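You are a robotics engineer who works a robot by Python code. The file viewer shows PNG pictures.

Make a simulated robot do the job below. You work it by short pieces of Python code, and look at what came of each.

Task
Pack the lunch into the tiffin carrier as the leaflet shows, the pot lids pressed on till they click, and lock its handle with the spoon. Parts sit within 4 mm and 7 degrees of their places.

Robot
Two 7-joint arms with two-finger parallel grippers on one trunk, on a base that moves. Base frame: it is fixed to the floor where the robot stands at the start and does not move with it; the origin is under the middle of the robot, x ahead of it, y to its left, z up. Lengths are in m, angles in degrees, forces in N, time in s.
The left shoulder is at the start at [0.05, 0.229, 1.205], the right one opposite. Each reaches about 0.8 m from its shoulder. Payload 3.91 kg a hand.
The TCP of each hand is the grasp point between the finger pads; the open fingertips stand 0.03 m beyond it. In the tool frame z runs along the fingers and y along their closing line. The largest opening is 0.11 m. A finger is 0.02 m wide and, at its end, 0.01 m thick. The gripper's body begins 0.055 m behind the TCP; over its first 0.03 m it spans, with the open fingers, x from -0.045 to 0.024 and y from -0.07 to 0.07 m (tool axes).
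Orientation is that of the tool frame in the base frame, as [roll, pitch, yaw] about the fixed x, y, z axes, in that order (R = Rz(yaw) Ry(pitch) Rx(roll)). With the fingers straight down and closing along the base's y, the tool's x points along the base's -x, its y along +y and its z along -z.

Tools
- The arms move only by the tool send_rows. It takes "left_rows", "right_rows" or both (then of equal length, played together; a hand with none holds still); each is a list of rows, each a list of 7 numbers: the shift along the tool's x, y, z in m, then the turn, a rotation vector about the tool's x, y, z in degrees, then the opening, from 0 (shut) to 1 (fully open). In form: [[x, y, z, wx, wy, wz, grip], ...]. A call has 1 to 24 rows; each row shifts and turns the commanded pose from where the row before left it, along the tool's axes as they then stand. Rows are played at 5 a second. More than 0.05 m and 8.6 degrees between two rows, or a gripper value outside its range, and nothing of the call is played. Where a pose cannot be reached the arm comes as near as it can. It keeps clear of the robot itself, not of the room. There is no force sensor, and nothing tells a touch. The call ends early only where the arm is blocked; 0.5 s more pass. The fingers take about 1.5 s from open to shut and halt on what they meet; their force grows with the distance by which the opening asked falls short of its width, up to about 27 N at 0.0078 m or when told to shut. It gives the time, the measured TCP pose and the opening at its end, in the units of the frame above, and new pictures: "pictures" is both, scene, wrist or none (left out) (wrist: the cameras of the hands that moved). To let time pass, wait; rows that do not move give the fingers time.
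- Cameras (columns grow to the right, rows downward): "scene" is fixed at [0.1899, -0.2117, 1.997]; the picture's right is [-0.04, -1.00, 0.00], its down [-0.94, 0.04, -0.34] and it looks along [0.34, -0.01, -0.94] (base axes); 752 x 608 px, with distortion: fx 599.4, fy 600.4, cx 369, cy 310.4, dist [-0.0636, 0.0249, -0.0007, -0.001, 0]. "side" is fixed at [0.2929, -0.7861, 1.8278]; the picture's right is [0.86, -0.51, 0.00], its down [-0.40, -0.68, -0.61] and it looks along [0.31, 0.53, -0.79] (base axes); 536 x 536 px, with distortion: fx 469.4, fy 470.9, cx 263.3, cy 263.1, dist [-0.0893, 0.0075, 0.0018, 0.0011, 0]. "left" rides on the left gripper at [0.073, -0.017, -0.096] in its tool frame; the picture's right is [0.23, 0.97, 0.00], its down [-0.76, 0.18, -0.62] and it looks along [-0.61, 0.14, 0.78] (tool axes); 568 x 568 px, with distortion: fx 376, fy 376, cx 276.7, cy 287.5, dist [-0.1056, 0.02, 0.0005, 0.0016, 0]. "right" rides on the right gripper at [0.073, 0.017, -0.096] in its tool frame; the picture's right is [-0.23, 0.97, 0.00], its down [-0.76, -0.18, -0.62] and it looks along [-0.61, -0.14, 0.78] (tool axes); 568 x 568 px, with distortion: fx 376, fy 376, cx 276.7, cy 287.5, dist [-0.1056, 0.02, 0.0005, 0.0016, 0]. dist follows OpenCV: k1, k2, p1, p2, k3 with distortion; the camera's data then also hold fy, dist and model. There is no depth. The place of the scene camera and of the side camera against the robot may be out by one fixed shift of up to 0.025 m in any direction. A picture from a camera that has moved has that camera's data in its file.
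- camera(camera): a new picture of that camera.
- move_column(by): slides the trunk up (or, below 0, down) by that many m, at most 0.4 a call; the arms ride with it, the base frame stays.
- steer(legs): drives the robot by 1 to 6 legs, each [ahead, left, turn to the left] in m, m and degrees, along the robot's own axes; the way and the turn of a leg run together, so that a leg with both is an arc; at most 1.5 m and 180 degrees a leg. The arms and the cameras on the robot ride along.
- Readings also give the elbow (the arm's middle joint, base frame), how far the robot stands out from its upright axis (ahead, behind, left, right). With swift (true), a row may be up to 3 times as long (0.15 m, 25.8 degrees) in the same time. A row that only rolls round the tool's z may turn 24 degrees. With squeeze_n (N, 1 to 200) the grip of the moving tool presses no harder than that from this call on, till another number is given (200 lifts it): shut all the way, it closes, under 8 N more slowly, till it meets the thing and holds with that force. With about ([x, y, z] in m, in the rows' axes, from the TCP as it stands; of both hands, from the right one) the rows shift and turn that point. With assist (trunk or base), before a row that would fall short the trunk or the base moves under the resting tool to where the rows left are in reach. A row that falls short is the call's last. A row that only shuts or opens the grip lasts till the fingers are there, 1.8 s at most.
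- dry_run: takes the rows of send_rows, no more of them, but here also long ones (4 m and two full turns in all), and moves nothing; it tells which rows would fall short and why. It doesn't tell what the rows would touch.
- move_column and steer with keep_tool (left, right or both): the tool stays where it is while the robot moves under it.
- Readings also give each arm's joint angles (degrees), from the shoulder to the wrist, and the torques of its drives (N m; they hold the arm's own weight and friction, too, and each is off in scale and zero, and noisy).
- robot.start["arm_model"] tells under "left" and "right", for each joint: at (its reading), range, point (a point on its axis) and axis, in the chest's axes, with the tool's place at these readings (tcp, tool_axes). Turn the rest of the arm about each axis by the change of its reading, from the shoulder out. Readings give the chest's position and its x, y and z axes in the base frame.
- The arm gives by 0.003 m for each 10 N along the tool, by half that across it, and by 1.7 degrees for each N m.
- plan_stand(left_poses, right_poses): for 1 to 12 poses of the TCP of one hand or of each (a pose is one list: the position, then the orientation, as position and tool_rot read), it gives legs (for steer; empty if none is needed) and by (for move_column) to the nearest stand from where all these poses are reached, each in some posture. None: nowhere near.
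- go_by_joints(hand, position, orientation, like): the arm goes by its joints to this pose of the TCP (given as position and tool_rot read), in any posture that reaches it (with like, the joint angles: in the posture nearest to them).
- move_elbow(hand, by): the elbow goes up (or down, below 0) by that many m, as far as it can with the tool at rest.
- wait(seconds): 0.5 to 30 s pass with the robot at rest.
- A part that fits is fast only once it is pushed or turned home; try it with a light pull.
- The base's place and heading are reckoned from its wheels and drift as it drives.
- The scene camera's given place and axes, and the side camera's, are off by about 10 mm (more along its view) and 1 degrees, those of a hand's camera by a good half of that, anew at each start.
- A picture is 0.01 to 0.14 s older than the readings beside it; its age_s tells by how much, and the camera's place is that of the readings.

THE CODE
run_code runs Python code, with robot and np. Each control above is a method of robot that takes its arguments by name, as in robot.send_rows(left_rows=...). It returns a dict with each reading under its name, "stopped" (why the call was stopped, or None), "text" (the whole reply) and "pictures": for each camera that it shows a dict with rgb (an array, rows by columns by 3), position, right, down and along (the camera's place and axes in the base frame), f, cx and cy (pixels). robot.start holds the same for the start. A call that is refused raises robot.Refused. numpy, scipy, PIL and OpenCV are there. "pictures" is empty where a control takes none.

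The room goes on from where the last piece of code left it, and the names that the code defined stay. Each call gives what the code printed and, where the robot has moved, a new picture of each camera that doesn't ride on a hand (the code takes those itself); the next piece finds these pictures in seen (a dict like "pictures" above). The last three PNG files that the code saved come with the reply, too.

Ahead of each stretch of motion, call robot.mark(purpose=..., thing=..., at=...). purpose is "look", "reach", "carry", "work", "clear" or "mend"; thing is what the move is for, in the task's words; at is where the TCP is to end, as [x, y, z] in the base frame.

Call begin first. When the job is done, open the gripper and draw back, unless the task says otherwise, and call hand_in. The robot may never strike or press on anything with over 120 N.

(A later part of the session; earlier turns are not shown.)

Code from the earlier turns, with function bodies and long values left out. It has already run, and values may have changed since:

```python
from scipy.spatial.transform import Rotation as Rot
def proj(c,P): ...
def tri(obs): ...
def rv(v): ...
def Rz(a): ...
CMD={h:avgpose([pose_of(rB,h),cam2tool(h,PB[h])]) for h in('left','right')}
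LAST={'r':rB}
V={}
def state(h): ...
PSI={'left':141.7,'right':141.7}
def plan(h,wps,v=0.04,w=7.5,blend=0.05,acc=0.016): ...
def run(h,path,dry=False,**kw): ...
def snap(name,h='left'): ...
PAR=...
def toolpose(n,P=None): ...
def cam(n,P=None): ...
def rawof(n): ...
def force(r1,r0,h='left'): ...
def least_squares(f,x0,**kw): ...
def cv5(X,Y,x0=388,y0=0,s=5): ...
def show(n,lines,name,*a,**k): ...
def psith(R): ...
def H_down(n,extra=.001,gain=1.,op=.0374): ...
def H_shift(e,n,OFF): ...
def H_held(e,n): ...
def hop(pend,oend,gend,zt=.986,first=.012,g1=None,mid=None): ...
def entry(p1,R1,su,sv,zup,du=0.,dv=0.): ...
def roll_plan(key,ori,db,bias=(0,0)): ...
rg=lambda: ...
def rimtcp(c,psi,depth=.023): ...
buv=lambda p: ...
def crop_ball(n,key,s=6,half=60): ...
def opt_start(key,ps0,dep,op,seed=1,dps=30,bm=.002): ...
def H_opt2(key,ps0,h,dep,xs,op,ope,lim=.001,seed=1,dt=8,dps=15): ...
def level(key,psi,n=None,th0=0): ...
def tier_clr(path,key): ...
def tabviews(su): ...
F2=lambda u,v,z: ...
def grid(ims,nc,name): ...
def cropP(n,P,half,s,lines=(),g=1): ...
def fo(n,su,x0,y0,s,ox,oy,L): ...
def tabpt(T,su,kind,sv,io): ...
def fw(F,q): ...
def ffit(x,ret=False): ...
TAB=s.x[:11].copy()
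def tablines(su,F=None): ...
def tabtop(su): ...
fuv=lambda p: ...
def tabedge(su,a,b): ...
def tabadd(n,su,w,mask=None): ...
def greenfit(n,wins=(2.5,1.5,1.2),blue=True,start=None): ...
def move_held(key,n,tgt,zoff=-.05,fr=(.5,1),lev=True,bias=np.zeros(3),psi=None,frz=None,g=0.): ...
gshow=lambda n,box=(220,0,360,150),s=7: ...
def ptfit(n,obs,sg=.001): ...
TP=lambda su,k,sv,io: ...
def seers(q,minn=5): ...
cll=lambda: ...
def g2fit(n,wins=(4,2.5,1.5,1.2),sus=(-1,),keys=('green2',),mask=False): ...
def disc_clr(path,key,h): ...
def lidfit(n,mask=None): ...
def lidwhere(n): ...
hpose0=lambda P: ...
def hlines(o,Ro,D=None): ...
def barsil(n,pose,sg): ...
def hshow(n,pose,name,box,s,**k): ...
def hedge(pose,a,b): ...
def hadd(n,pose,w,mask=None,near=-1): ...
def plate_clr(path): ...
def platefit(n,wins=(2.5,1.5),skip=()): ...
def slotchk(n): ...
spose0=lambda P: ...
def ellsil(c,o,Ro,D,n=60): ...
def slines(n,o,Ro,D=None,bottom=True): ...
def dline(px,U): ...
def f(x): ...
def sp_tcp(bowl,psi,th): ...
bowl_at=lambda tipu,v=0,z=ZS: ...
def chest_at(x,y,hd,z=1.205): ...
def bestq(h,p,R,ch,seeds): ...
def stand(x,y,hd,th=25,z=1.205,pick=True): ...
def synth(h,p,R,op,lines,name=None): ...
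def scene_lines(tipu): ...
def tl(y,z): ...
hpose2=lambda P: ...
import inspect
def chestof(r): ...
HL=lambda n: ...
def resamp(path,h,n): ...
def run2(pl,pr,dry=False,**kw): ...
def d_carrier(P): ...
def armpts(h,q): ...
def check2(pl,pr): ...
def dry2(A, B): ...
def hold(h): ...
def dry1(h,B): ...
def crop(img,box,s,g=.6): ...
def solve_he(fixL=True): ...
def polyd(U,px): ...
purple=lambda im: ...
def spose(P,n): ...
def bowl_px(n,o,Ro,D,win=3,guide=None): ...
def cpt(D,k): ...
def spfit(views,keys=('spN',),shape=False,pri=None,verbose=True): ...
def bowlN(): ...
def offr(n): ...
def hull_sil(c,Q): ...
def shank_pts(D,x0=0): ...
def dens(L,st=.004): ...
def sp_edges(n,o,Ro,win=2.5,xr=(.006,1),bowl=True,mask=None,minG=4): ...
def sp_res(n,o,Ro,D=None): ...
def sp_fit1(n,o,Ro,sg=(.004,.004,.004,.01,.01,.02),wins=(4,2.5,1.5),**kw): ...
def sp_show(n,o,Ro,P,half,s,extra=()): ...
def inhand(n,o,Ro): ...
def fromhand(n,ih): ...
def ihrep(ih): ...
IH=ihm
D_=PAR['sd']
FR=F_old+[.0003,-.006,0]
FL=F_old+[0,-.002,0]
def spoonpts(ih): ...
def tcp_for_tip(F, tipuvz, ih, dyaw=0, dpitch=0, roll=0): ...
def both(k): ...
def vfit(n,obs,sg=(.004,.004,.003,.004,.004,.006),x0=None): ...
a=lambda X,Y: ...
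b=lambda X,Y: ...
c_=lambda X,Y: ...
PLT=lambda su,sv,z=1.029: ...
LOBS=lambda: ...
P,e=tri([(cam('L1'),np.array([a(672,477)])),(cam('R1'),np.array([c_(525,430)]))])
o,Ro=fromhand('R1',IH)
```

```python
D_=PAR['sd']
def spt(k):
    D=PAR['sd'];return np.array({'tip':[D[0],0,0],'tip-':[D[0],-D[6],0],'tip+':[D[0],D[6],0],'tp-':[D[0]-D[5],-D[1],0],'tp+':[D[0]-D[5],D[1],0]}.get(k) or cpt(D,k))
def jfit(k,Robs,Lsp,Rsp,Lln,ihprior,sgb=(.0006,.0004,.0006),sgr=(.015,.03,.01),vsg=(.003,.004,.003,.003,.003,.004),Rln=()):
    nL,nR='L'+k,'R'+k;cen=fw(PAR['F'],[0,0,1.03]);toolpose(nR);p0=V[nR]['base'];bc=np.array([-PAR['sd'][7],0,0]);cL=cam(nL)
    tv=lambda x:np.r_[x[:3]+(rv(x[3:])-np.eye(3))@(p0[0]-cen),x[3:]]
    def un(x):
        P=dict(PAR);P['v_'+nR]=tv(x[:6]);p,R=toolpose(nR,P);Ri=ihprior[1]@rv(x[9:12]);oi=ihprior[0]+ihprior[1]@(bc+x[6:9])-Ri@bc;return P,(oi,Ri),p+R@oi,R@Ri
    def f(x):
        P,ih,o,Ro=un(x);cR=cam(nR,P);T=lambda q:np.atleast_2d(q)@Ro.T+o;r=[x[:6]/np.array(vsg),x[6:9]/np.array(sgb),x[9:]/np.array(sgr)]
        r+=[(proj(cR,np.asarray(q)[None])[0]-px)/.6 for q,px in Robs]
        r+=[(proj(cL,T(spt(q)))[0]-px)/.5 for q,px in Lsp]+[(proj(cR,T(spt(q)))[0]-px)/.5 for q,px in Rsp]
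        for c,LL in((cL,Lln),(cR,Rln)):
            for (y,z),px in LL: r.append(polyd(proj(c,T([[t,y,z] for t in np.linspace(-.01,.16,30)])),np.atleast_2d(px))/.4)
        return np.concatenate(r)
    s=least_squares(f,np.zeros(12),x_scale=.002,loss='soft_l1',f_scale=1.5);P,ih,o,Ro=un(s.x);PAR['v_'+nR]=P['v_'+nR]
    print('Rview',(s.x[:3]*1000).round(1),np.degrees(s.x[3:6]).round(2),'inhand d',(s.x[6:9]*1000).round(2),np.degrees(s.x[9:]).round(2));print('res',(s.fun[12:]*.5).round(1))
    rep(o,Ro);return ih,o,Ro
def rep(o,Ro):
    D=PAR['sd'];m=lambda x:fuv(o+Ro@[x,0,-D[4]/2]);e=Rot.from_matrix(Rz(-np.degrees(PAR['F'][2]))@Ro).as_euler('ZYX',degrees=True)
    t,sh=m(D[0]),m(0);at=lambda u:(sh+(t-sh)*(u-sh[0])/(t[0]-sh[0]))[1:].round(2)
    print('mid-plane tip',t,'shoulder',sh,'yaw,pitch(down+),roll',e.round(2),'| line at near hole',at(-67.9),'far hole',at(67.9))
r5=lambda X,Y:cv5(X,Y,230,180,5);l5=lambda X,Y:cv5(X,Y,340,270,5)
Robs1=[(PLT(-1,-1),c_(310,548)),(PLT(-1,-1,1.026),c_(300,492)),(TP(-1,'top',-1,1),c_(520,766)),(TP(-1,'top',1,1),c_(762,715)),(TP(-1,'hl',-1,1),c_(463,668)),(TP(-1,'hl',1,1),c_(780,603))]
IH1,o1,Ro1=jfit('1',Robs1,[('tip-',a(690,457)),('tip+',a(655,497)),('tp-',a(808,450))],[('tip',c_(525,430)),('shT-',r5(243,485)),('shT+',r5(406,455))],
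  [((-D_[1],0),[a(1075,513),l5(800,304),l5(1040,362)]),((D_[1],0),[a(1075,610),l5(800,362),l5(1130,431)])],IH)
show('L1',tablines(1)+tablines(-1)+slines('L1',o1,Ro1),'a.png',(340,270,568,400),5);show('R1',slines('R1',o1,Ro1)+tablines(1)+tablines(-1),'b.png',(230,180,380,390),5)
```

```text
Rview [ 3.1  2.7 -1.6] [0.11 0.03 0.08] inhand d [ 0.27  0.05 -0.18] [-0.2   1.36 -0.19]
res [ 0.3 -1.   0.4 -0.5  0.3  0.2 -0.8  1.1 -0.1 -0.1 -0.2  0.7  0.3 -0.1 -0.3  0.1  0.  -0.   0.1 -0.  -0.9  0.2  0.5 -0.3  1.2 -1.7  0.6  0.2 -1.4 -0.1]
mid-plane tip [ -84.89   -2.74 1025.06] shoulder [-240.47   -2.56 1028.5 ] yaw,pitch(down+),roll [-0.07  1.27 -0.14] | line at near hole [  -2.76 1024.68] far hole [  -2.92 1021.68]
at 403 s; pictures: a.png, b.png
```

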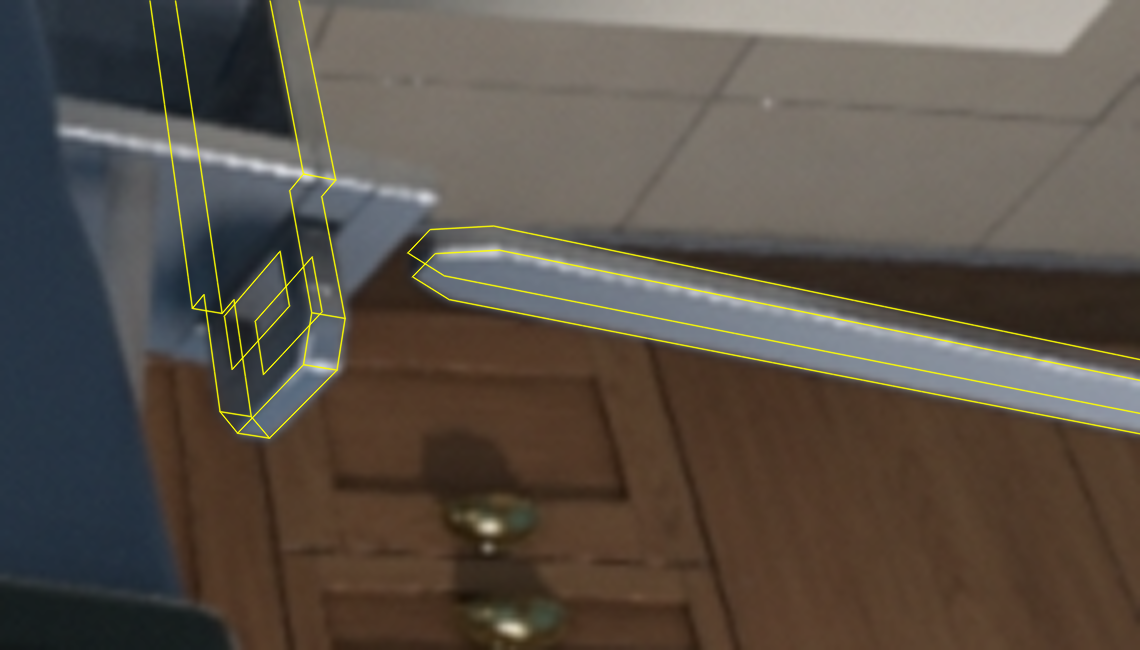

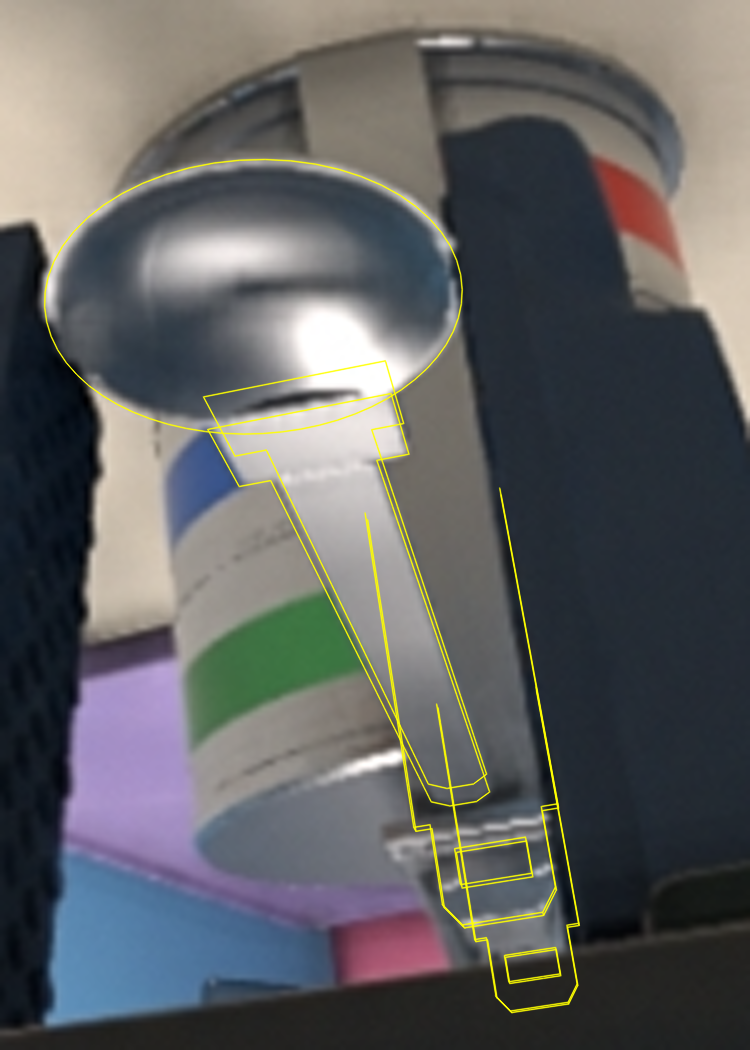

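```python
ZH=1.0339
def sp_goal(o,Ro,tip,pitch=0,yaw=0,roll=0):
    D=PAR['sd'];Rs=Rz(np.degrees(PAR['F'][2])+yaw)@rv(np.radians([0,pitch,0]))@rv(np.radians([roll,0,0]));t0=o+Ro@[D[0],0,-D[4]/2];dR=Rs@Ro.T
    p,R=CMD['right'];p2=fw(PAR['F'],tip)+dR@(p-t0);ps,th,ro=psith(dR@R);ps+=360*round((PSI['right']-ps)/360);return dict(p=p2,psi=ps,th=th,ro=ro)
wa=sp_goal(o1,Ro1,[-.084,0,ZH]);wb=sp_goal(o1,Ro1,[-.074,0,ZH]);print(wa,wb,state('right'))
robot.mark(purpose='carry',thing='spoon',at=[float(x) for x in wb['p']])
rA=LAST['r'];r=run('right',plan('right',[dict(wa,b=.003),wb],v=.004,w=1,acc=.003));print(force(r,rA,'right'))
def both(k,prev=None):
    snap('R'+k,'right');snap('L'+k,'left');PAR['v_R'+k]=np.zeros(6);PAR['v_L'+k]=np.zeros(6)
    if prev:
        V['L'+k]['base']=V['L'+prev]['base'];PAR['v_L'+k]=PAR['v_L'+prev].copy();PAR['v_R'+k]=PAR['v_R'+prev].copy()
both('2','1')
o,Ro=fromhand('R2',IH1);rep(o,Ro)
grid([crop(rawof('L2'),(350,270,470,380),9,.7)],1,'a.png');grid([crop(rawof('R2'),(285,310,365,390),14,.8)],1,'b.png')
show('L2',tablines(1)+tablines(-1)+slines('L2',o,Ro),'c.png',(340,270,568,400),5)
```

```text
{'p': array([ 0.49925391, -0.76615537,  1.06037652]), 'psi': np.float64(-103.77584547619688), 'th': np.float64(31.298757027110355), 'ro': np.float64(-0.4042804915662087)} {'p': array([ 0.50159078, -0.75643225,  1.06037652]), 'psi': np.float64(-103.77584547619688), 'th': np.float64(31.298757027110355), 'ro': np.float64(-0.4042804915662087)} (array([ 0.50156562, -0.76697073,  1.05600678]), np.float64(256.2485705981919), np.float64(30.033288893382792), np.float64(-0.23140246720173338))
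t=404.5 read-cmd [ 0.21  1.83 -0.78 -0.06  0.19  0.08] open 0.0294 q [100.1, 49.5, -104.0, 62.7, -50.1, 87.2, 90.8] chestz 1.2002 ["right joints allow a turn about the tool's z of: [90.0, -270.0]"]
[ 0.8  0.3 -1.4]
R2 cam-cmd [-0.4   2.11 -1.3  -0.18  0.13  0.17]
L2 cam-cmd [ 1.46 -1.38  0.34 -0.04  0.16 -0.26]
mid-plane tip [ -74.45    0.27 1034.98] shoulder [-230.06    0.17 1035.25] yaw,pitch(down+),roll [0.04 0.1  0.08] | line at near hole [   0.27 1034.97] far hole [   0.36 1034.73]
at 405 s; pictures: scene, side, a.png, b.png, c.png
```

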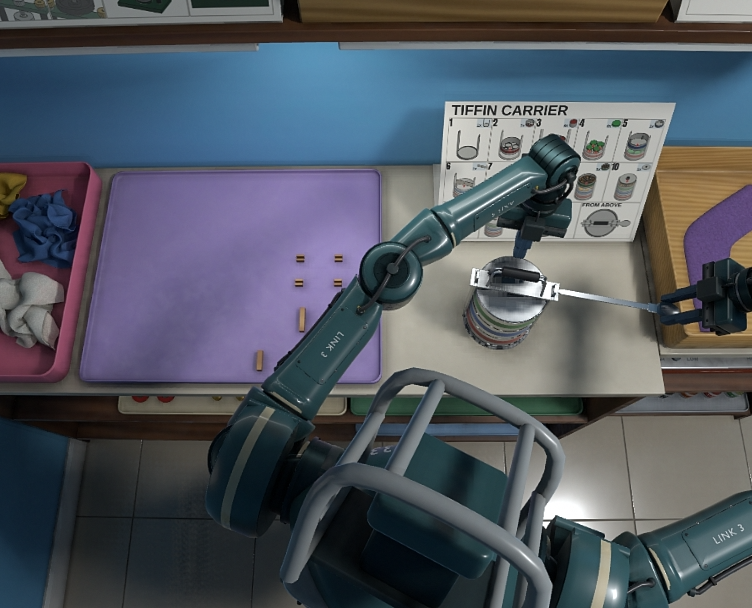

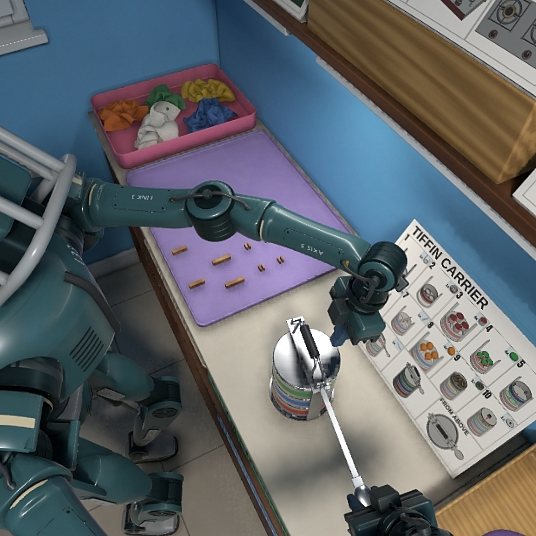

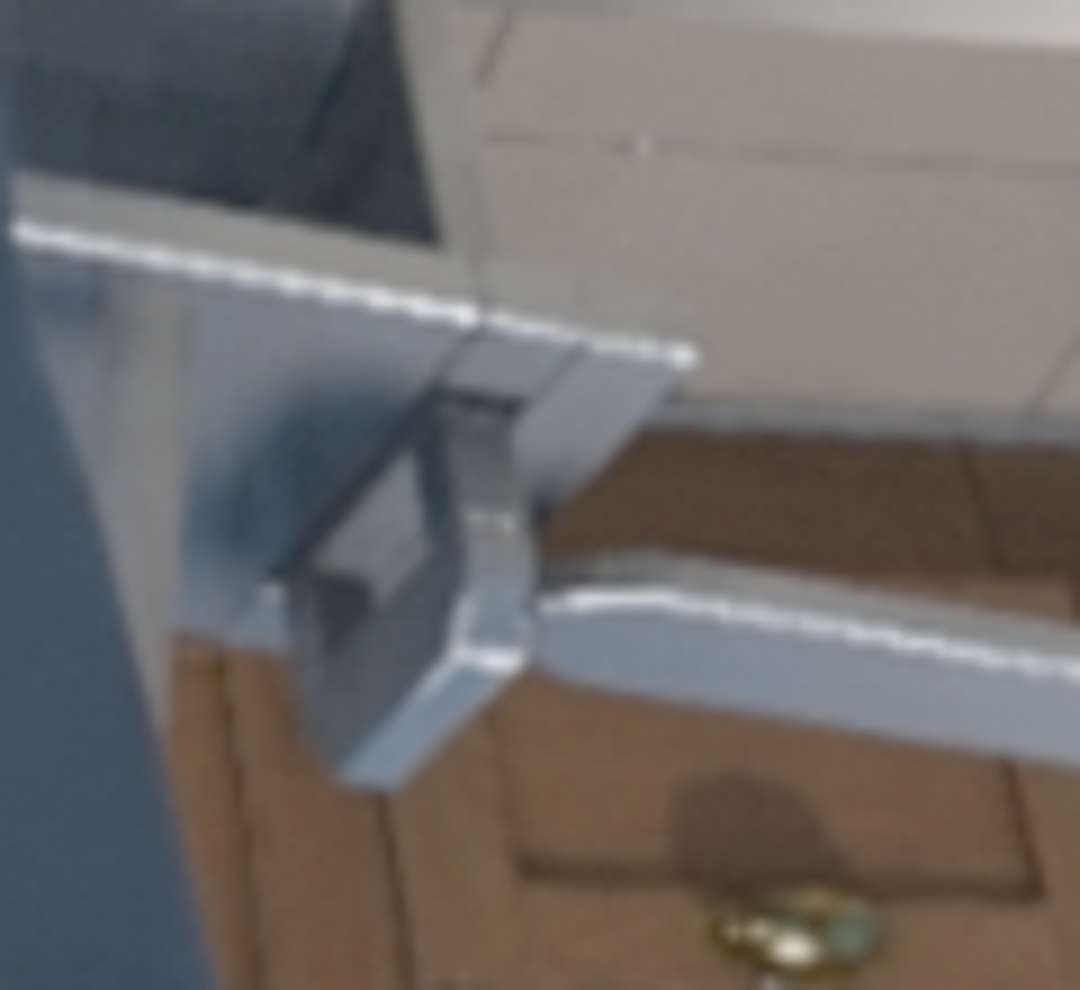

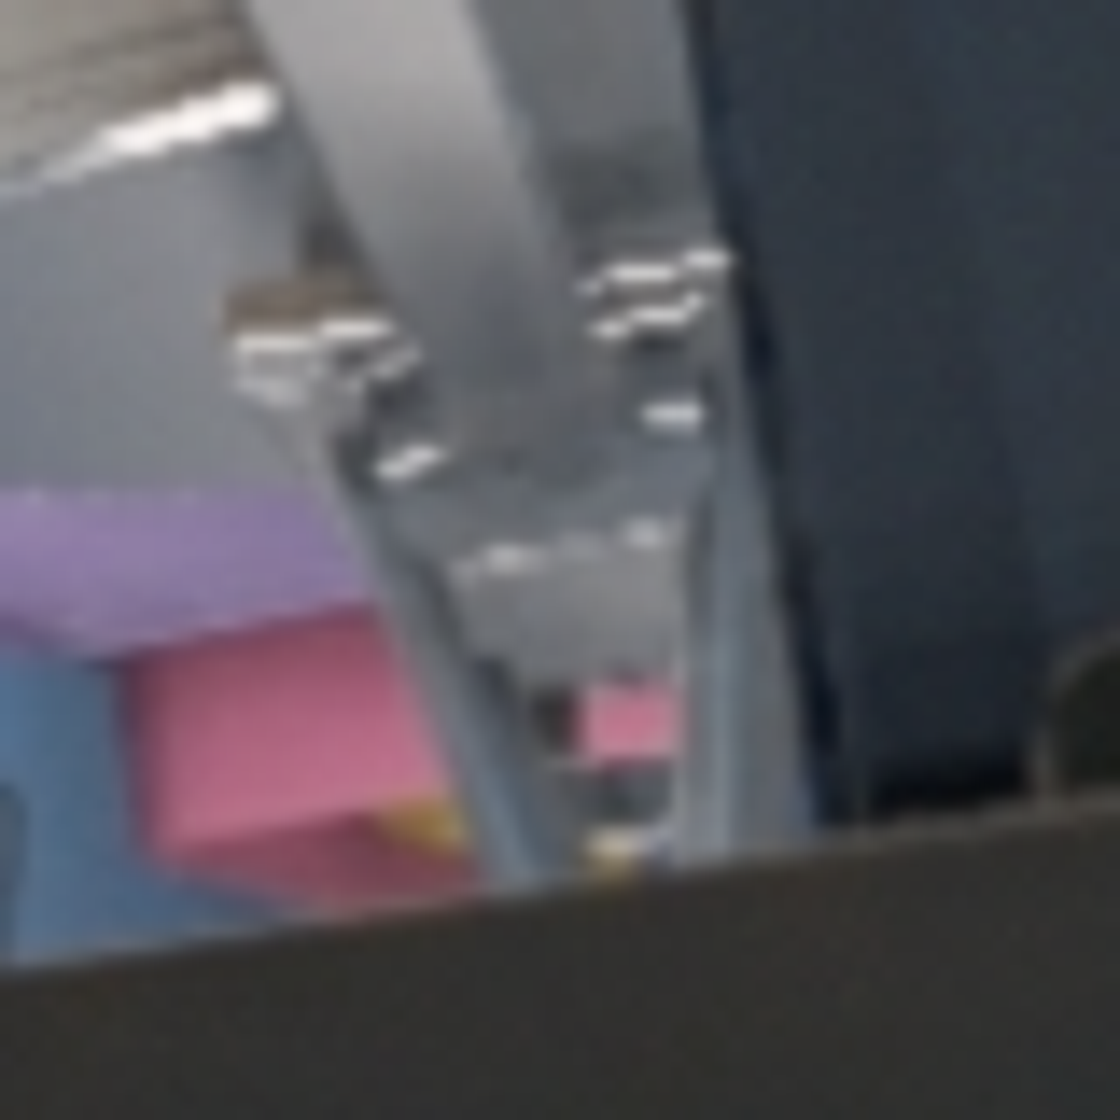

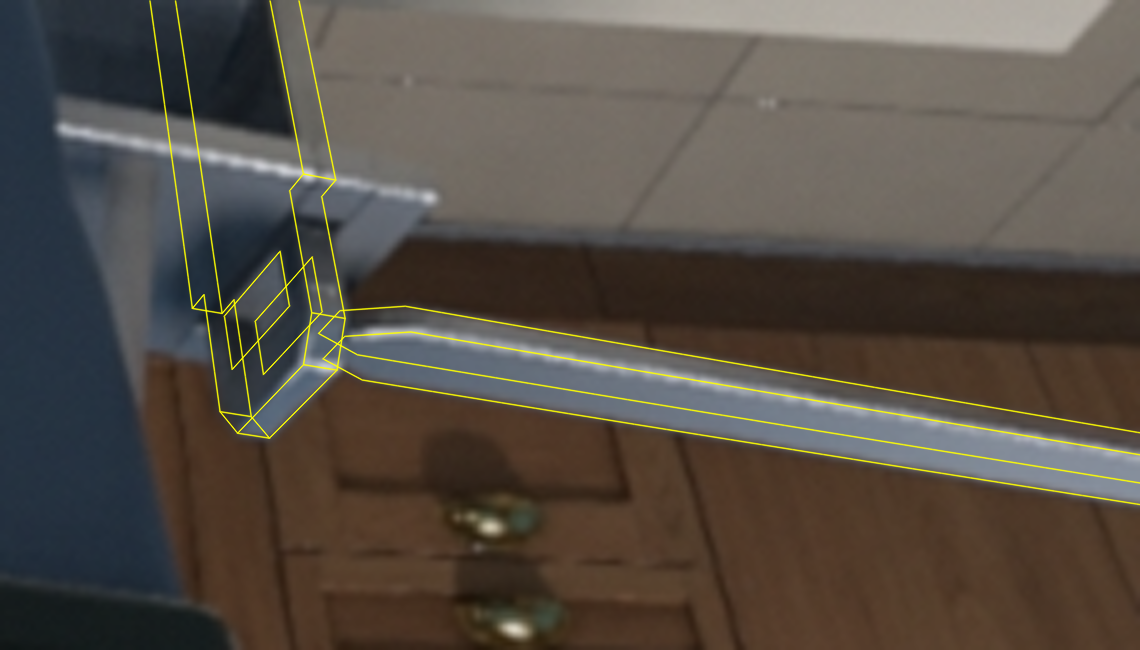

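```python
Robs2=[(PLT(-1,-1),c_(232,345)),(PLT(-1,-1,1.026),c_(224,293)),(TP(-1,'top',-1,1),c_(452,570)),(TP(-1,'top',1,1),c_(684,522)),(TP(-1,'hl',-1,1),c_(378,470)),(TP(-1,'hl',1,1),c_(703,408))]
IH2,o2,Ro2=jfit('2',Robs2,[('tip-',a(538,603)),('tp-',a(660,597))],[],
  [((-D_[1],0),[a(1075,668),l5(800,398),l5(1130,452)]),((D_[1],0),[a(700,700),a(1075,767),l5(1130,503)])],IH1,sgb=(.0003,.0002,.0003),sgr=(.005,.006,.003),Rln=[((-D_[1],0),[c_(245,0),c_(345,215)]),((D_[1],-D_[4]),[c_(478,0),c_(545,170)])])
show('R2',slines('R2',o2,Ro2)+tablines(1)+tablines(-1),'b.png',(285,290,365,390),11)
```

```text
Rview [ 4.   2.1 -1. ] [0.06 0.04 0.03] inhand d [ 0.02  0.08 -0.12] [-0.03  0.18  0.14]
res [ 0.1 -0.8  0.1 -0.5 -0.2  0.2 -0.5  0.8  0.3 -0.1  0.   0.4  0.2  0.  -0.1 -0.2  0.1  0.3 -0.3 -0.5  0.2 -0.   0.8  0.1 -0.7  0.2]
mid-plane tip [ -74.84   -0.09 1035.01] shoulder [-230.46   -0.44 1035.91] yaw,pitch(down+),roll [0.13 0.33 0.06] | line at near hole [  -0.07 1034.97] far hole [   0.23 1034.18]
at 405 s; pictures: b.png
```

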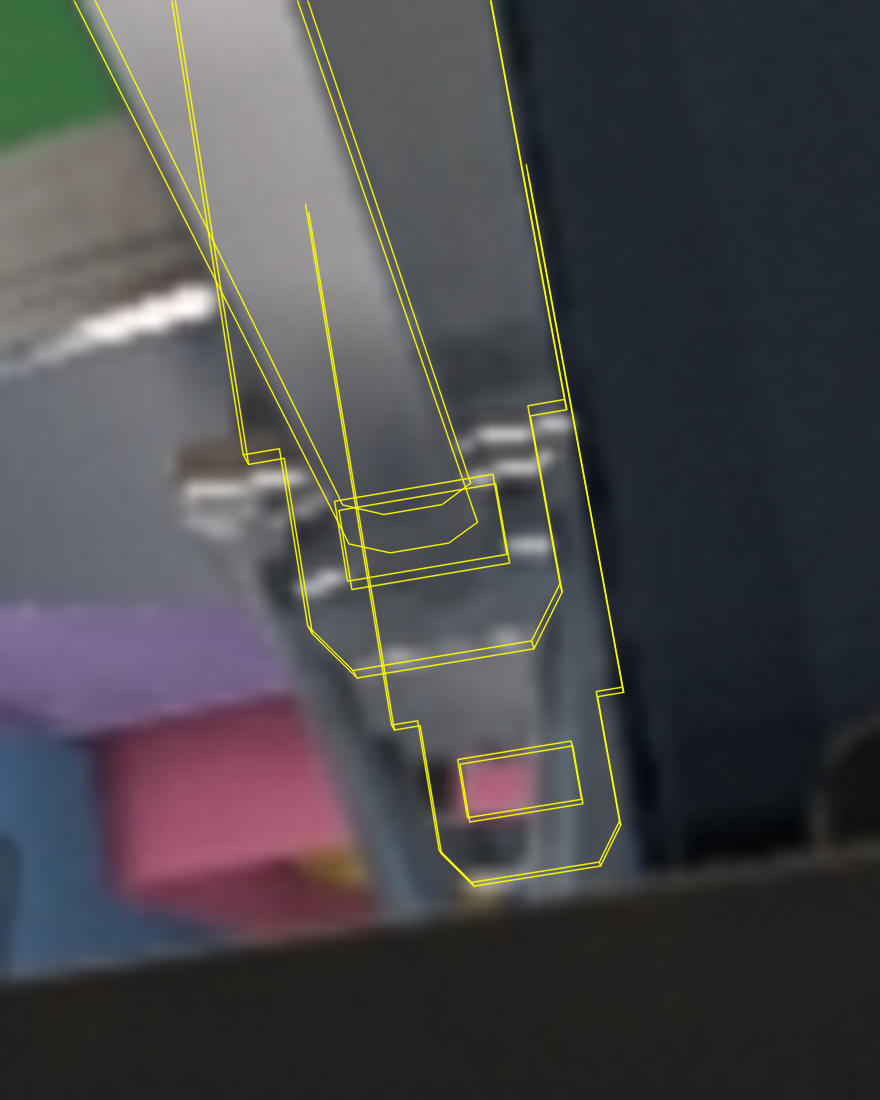

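```python
wa=sp_goal(o2,Ro2,[-.0725,0,ZH],pitch=.05);wb=sp_goal(o2,Ro2,[-.056,0,ZH],pitch=.05)
robot.mark(purpose='work',thing='spoon',at=[float(x) for x in sp_goal(o2,Ro2,[.0855,0,ZH])['p']])
rA=LAST['r'];r=run('right',plan('right',[dict(wa,b=.001),wb],v=.004,w=1,acc=.002));print(force(r,rA,'right'))
both('3','2')
o,Ro=fromhand('R3',IH2);rep(o,Ro)
grid([crop(rawof('L3'),(350,270,470,380),9,.7)],1,'a.png');grid([crop(rawof('R3'),(285,310,365,390),14,.8)],1,'b.png')
show('L3',tablines(1)+tablines(-1)+slines('L3',o,Ro),'c.png',(340,270,568,400),5)
```

```text
t=406.0 read-cmd [-1.02  2.09  0.43  0.05  0.13  0.15] open 0.0294 q [100.0, 49.7, -103.7, 66.1, -50.0, 85.3, 93.3] chestz 1.2002 ["right joints allow a turn about the tool's z of: [80.0, -270.0]"]
[-0.4 -0.6  0.4]
R3 cam-cmd [ 0.29  0.66 -0.99 -0.03  0.16  0.27]
L3 cam-cmd [ 1.45 -1.29  0.25 -0.04  0.16 -0.26]
mid-plane tip [ -56.4     0.3  1034.67] shoulder [-212.01    0.14 1034.58] yaw,pitch(down+),roll [ 0.06 -0.03  0.01] | line at near hole [   0.29 1034.66] far hole [   0.43 1034.74]
at 406 s; pictures: scene, side, a.png, b.png, c.png
```

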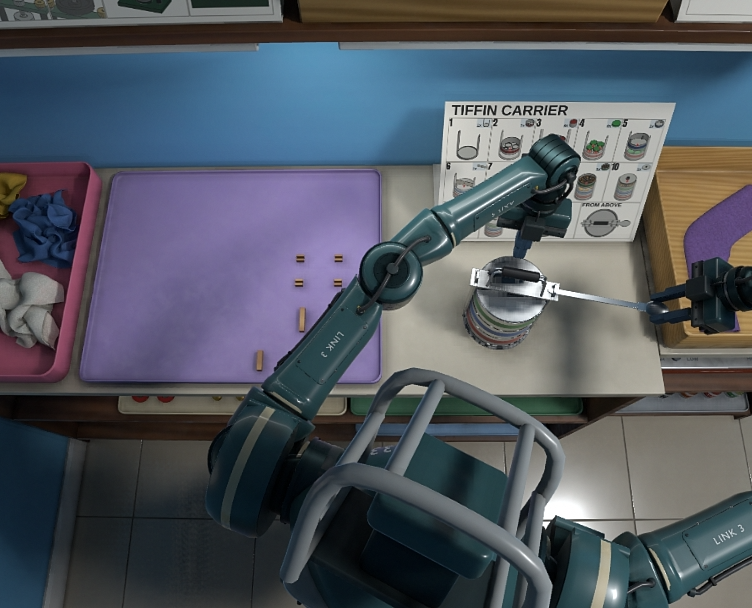

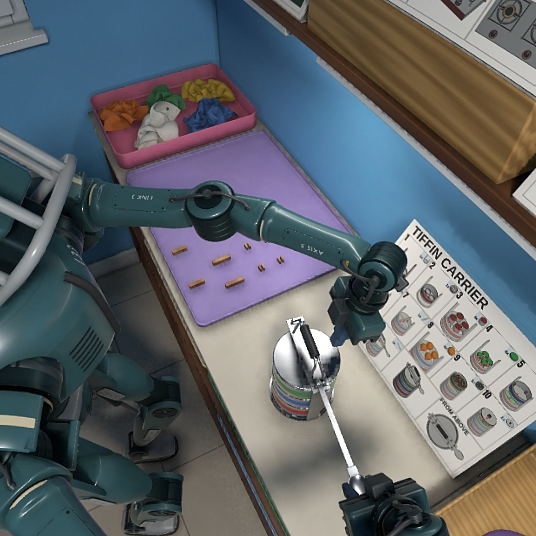

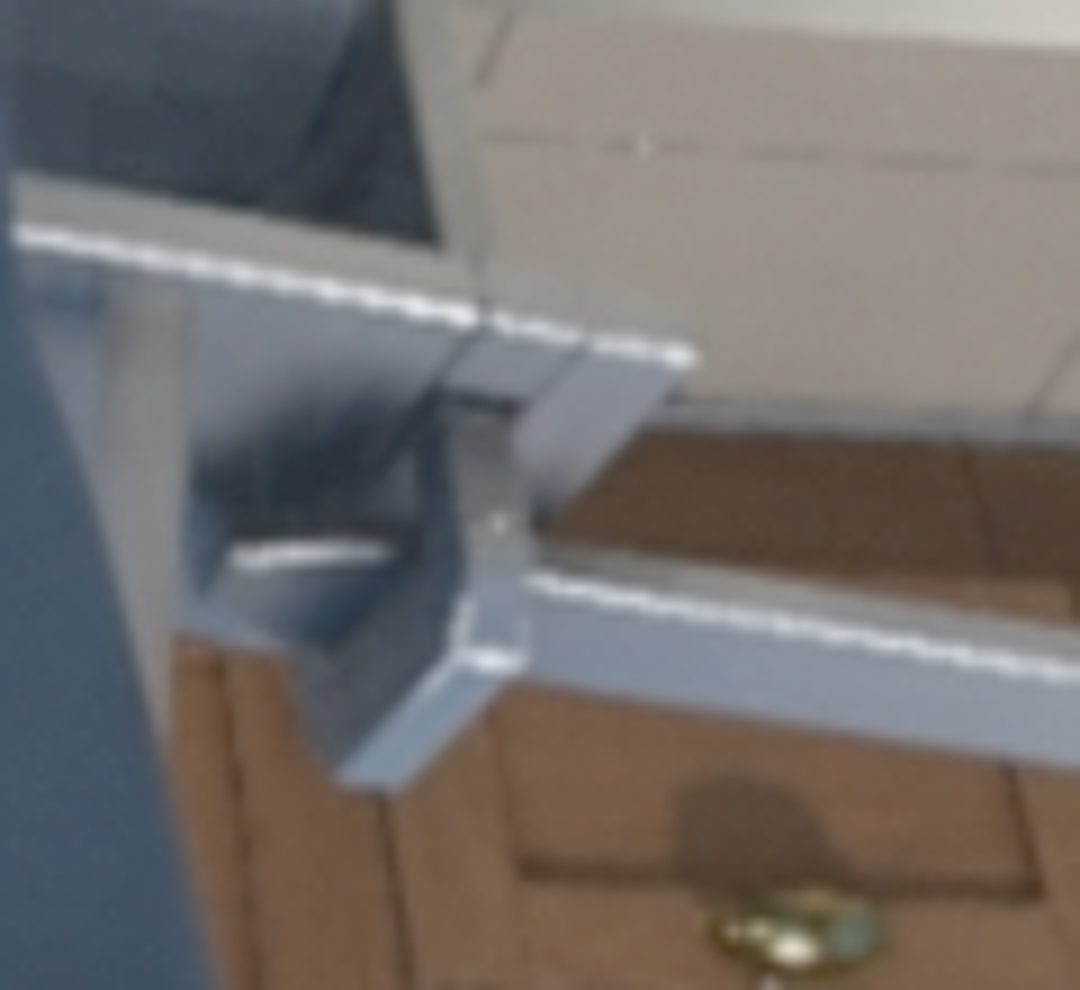

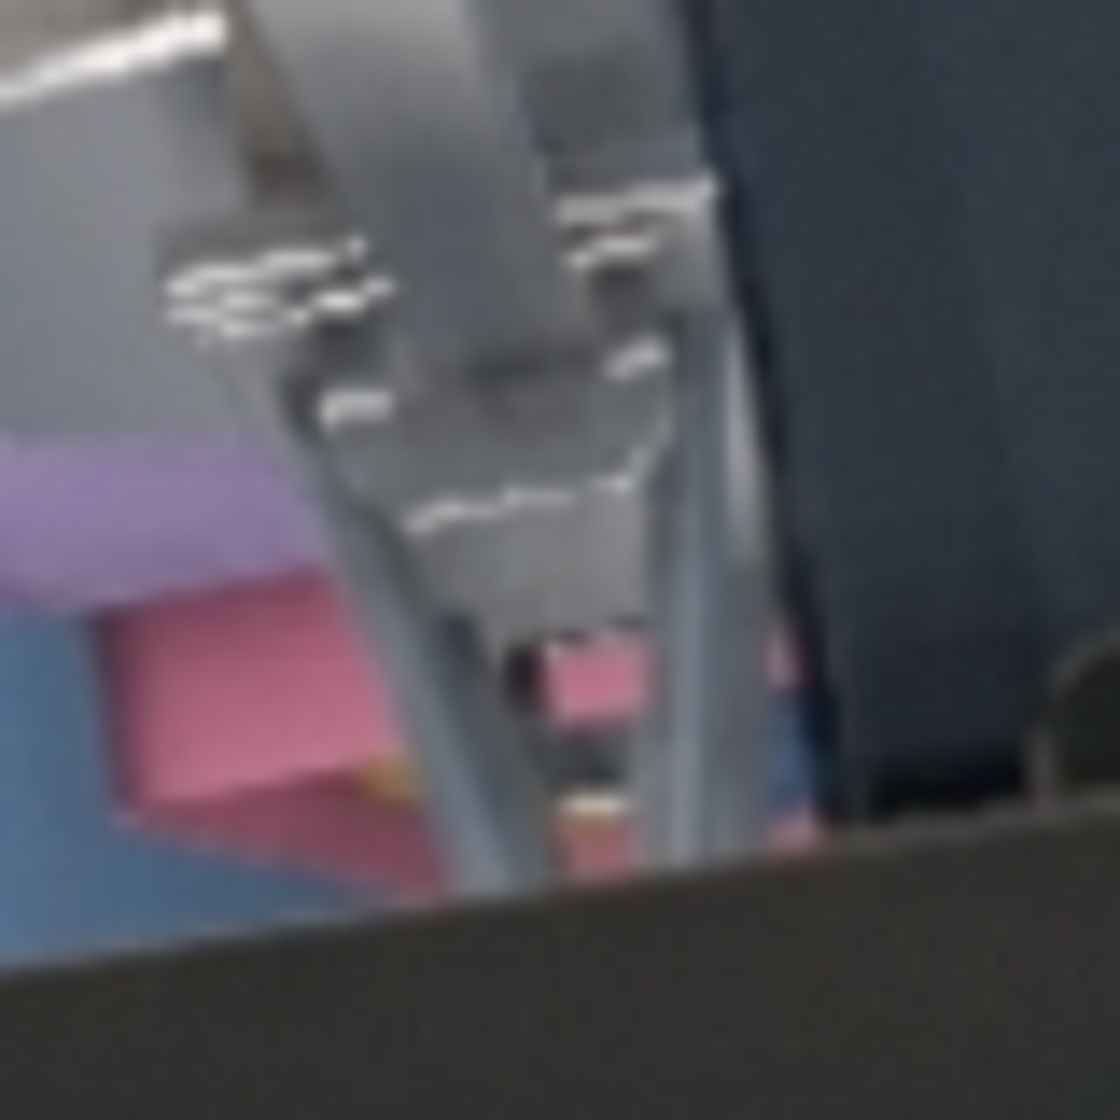

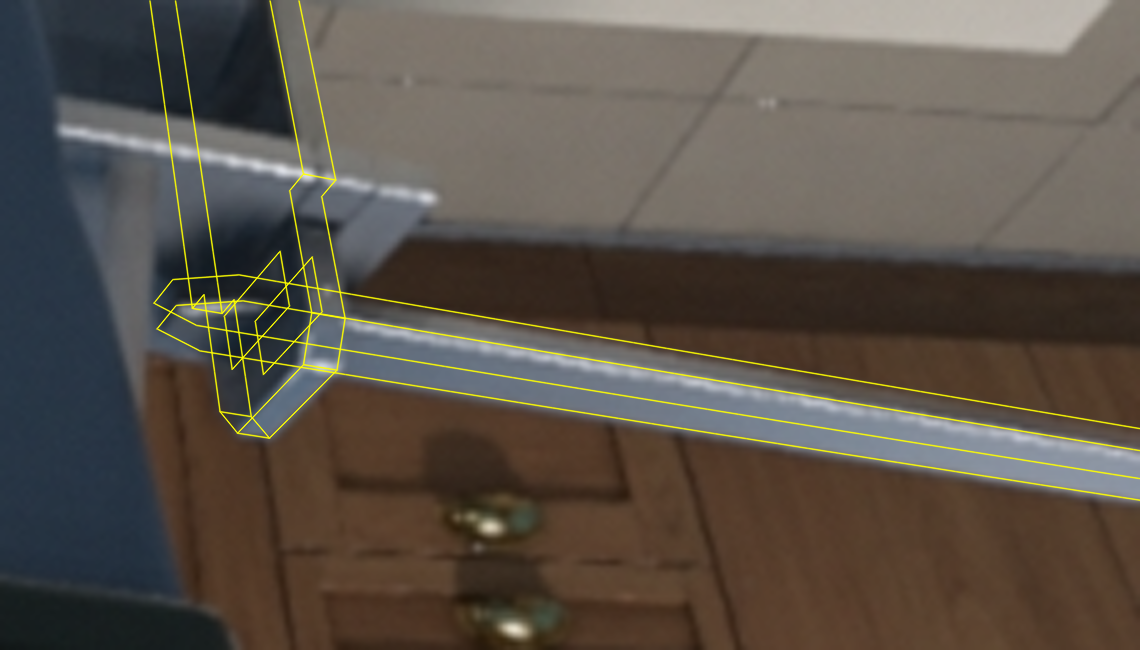

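```python
Robs3=[(PLT(-1,-1),c_(165,293)),(TP(-1,'top',-1,1),c_(403,522)),(TP(-1,'top',1,1),c_(640,478)),(TP(-1,'hl',-1,1),c_(318,412)),(TP(-1,'hl',1,1),c_(668,350))]
IH3,o3,Ro3=jfit('3',Robs3,[('tip-',a(228,560)),('tp-',a(368,550))],[],
  [((-D_[1],0),[a(600,590),a(1075,672),l5(800,400),l5(1130,454)]),((D_[1],0),[a(700,703),a(1075,768),l5(1130,505)])],IH2,sgb=(.0003,.0002,.0003),sgr=(.005,.004,.003),Rln=[((-D_[1],0),[c_(245,0),c_(335,200)]),((D_[1],-D_[4]),[c_(478,0),c_(545,170)])])
wa=sp_goal(o3,Ro3,[-.04,0,ZH],pitch=0);wb=sp_goal(o3,Ro3,[.059,0,ZH],pitch=0);print(wa['p']-CMD['right'][0],wa,state('right'))
pr=plan('right',[dict(wa,b=.004),wb],v=.01,w=1,acc=.003);print(len(pr));dry1('right',np.vstack([pr,plan('right',[sp_goal(o3,Ro3,[.0865,0,ZH])],v=.5,acc=1)[-1:]]))
```

```text
Rview [ 2.9  1.2 -0.5] [0.03 0.02 0.02] inhand d [-0.01 -0.01 -0.14] [-0.03  0.17 -0.05]
res [ 0.3 -1.4 -0.3  0.1 -0.2  0.3  0.7  0.1 -0.1  0.4  1.2 -0.3 -1.  -0.1 -0.1 -0.   0.2 -0.2 -0.6 -0.1  0.2  0.7 -0.2 -0.6  0.2]
mid-plane tip [ -57.48    1.   1034.53] shoulder [-213.09    1.01 1034.94] yaw,pitch(down+),roll [-0.01  0.15 -0.04] | line at near hole [   1.   1034.56] far hole [   0.99 1034.2 ]
[ 0.0050768   0.01669126 -0.0011636 ] {'p': array([ 0.51049391, -0.72139978,  1.057111  ]), 'psi': np.float64(-103.89259496543548), 'th': np.float64(31.731804246237232), 'ro': np.float64(-0.39285935133991)} (array([ 0.50541711, -0.73809105,  1.0582746 ]), np.float64(256.1292242350937), np.float64(31.578422592515725), np.float64(-0.3417575024790014))
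14
every row is in reach
at 406 s; pictures: scene, side
```

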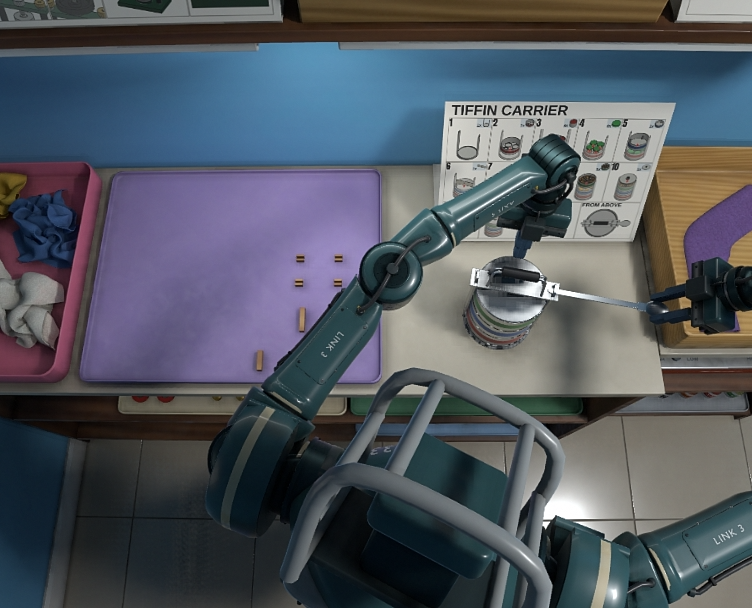

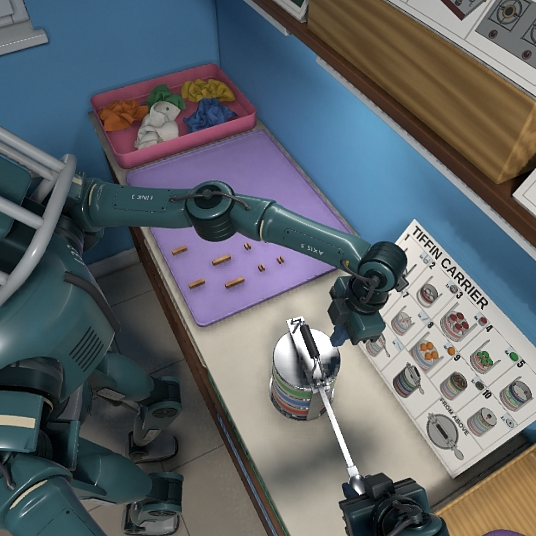

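```python
rA=LAST['r'];r=run('right',pr);print(force(r,rA,'right'))
both('4','3')
o,Ro=fromhand('R4',IH3);rep(o,Ro)
grid([crop(rawof('L4'),(75,225,185,335),10,.7)],1,'a.png');grid([crop(rawof('R4'),(255,270,355,370),11,.8)],1,'b.png')
show('L4',tablines(1)+tablines(-1)+slines('L4',o,Ro),'c.png',(70,220,568,400),3)
```

```text
t=409.1 read-cmd [ 1.57  0.64  0.39 -0.09  0.2   0.3 ] open 0.0294 q [100.3, 44.3, -102.7, 80.3, -51.9, 74.3, 109.5] chestz 1.2002 ["right joints allow a turn about the tool's z of: [80.0, -290.0]"]
[-0.9  1.9 -0.3]
R4 cam-cmd [ 1.44  1.83 -1.72 -0.2   0.26  0.29]
L4 cam-cmd [ 1.36 -1.28  0.33 -0.04  0.16 -0.26]
mid-plane tip [  59.15   -1.02 1033.25] shoulder [ -96.46   -1.18 1033.56] yaw,pitch(down+),roll [0.06 0.11 0.03] | line at near hole [  -1.15 1033.5 ] far hole [  -1.01 1033.23]
at 409 s; pictures: scene, side, a.png, b.png, c.png
```

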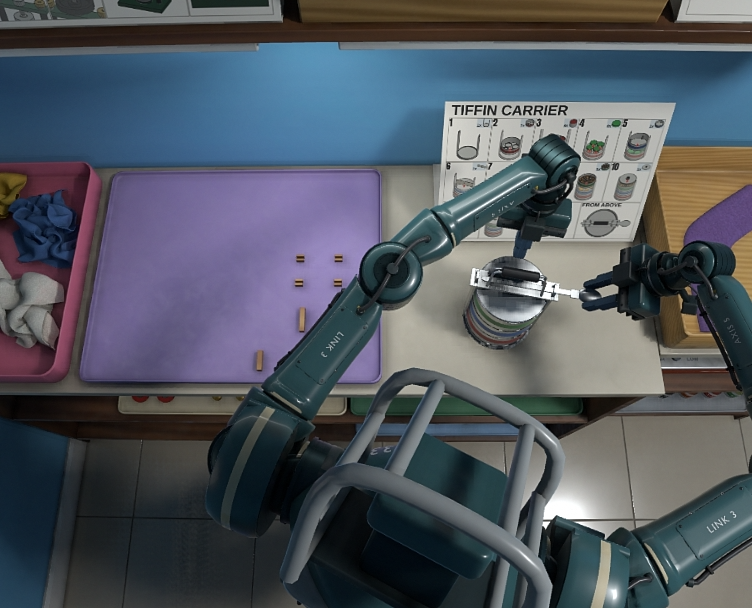

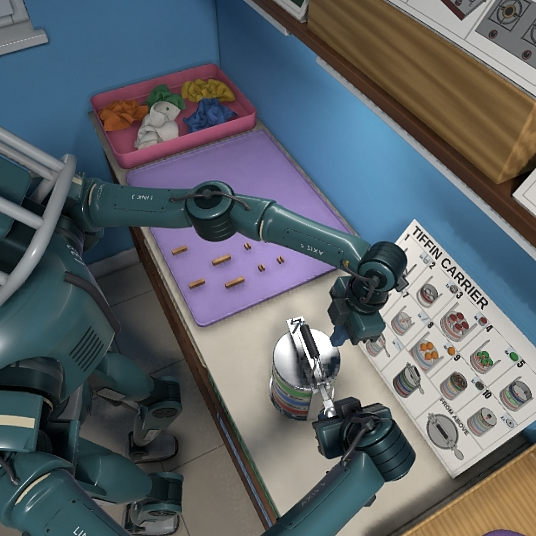

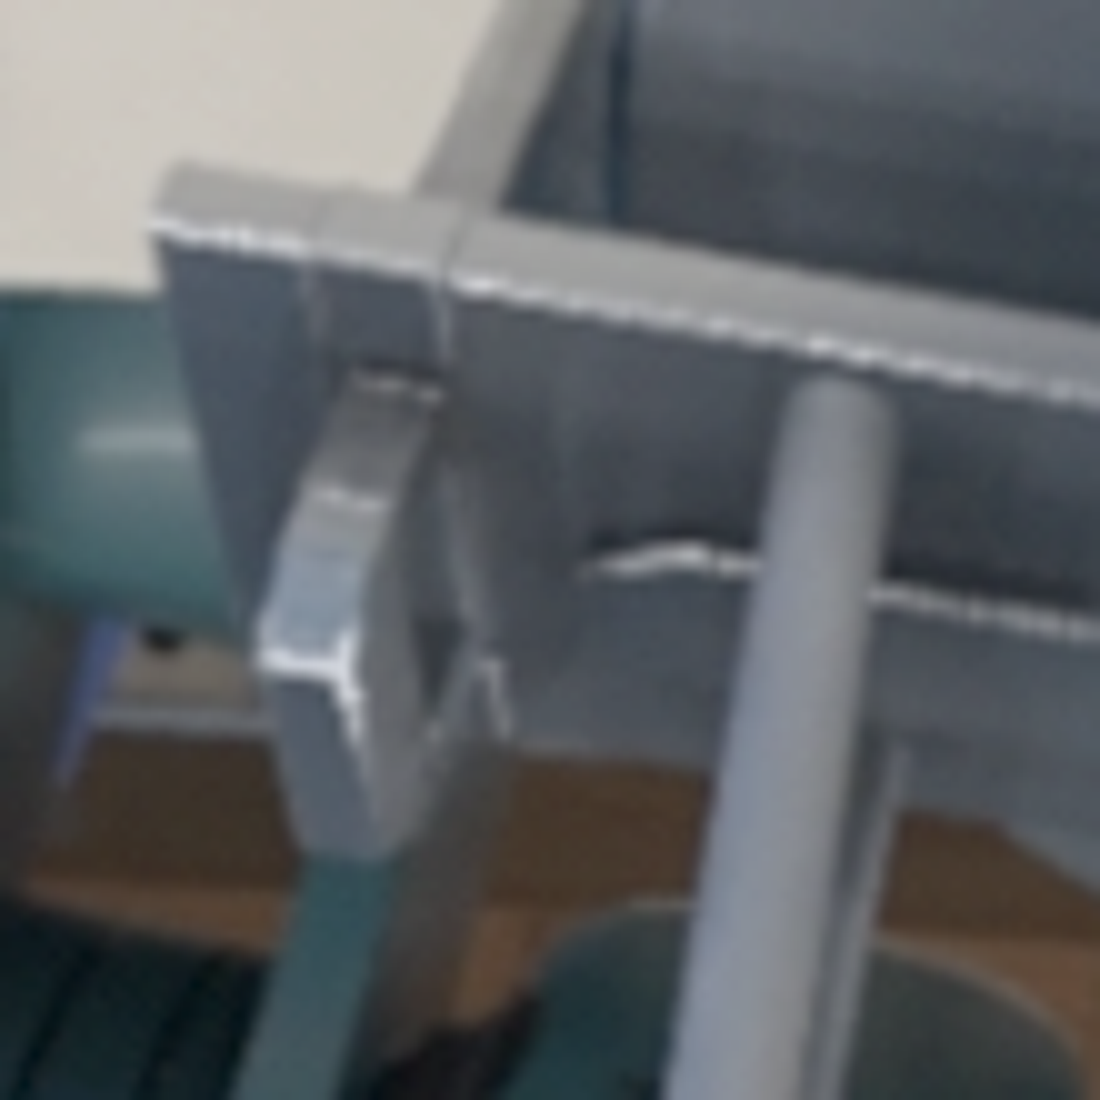

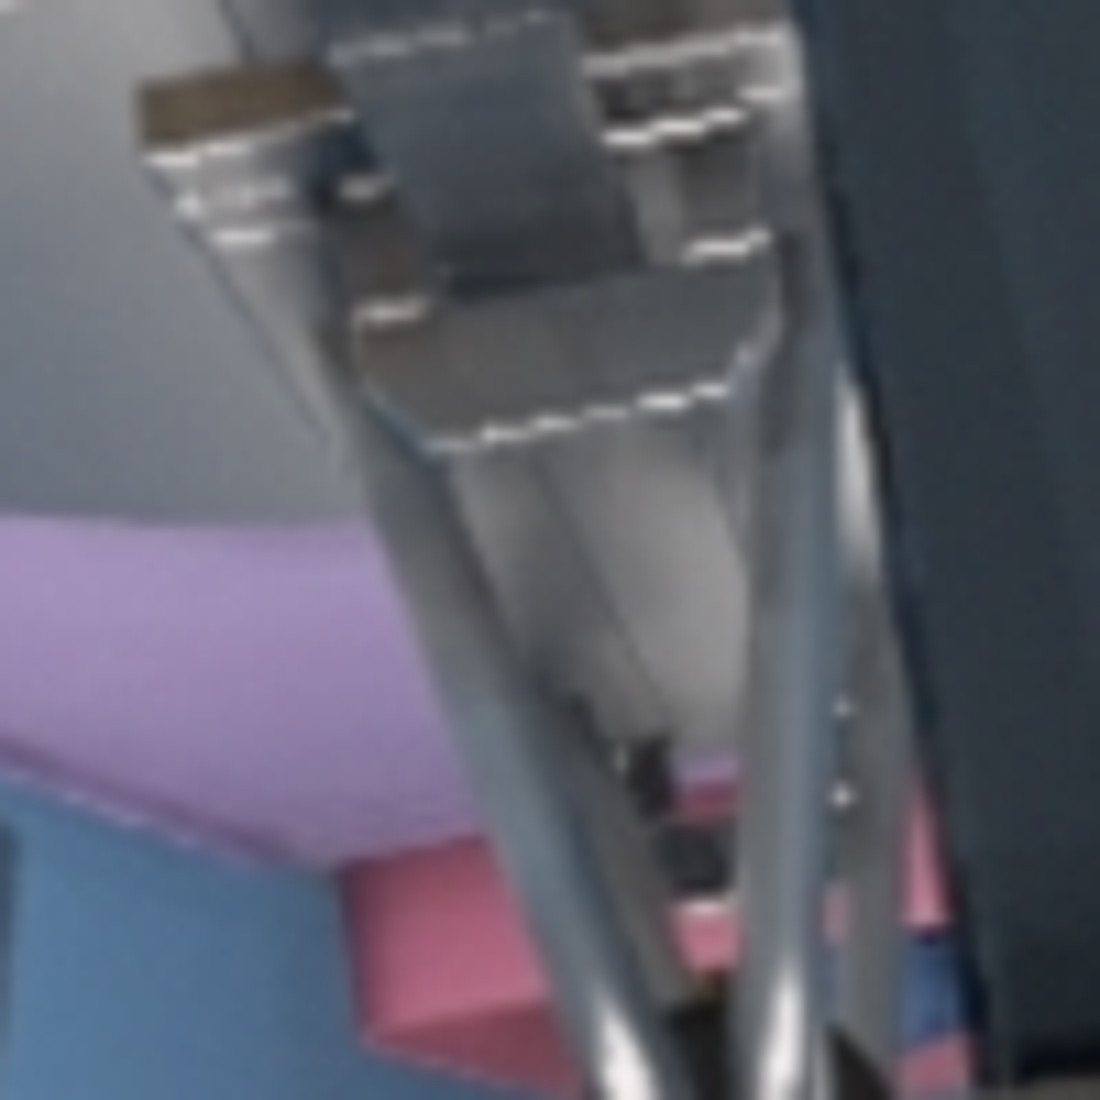

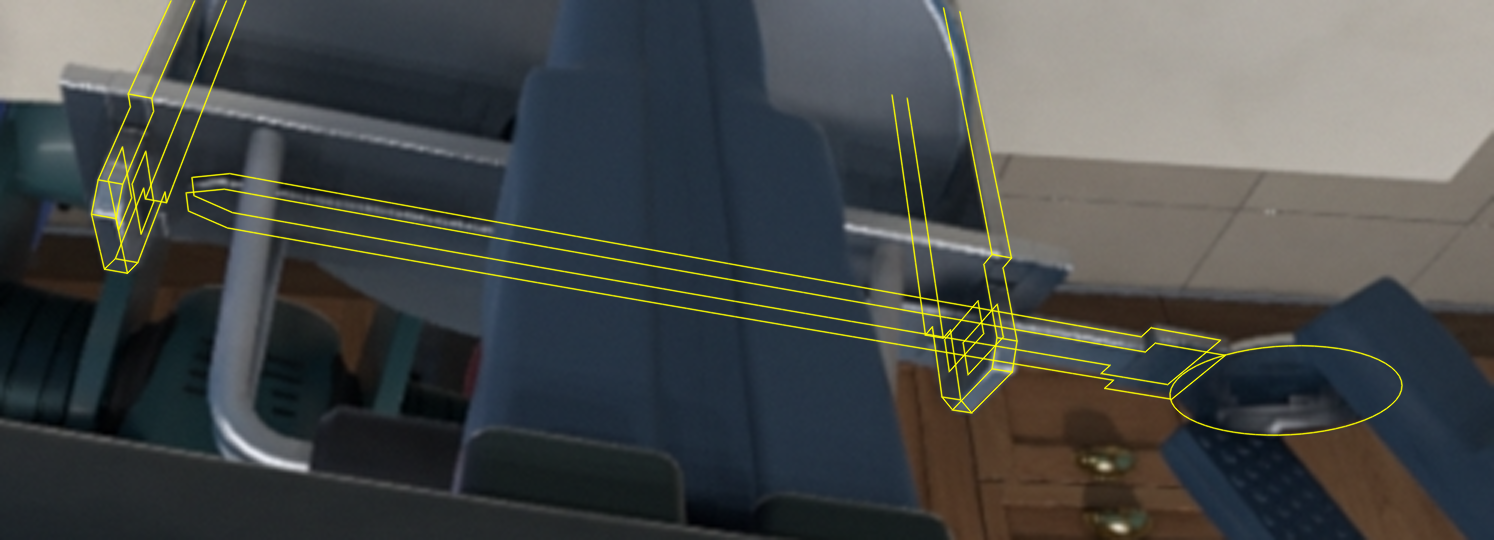

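```python
grid([crop(rawof('L4'),(350,290,490,380),8,.7)],1,'a.png');grid([crop(rawof('L4'),(110,260,240,320),9,.55)],1,'b.png')
grid([crop(rawof('R4'),(255,240,335,310),14,.7)],1,'c.png')
```

```text
at 409 s; pictures: a.png, b.png, c.png
```

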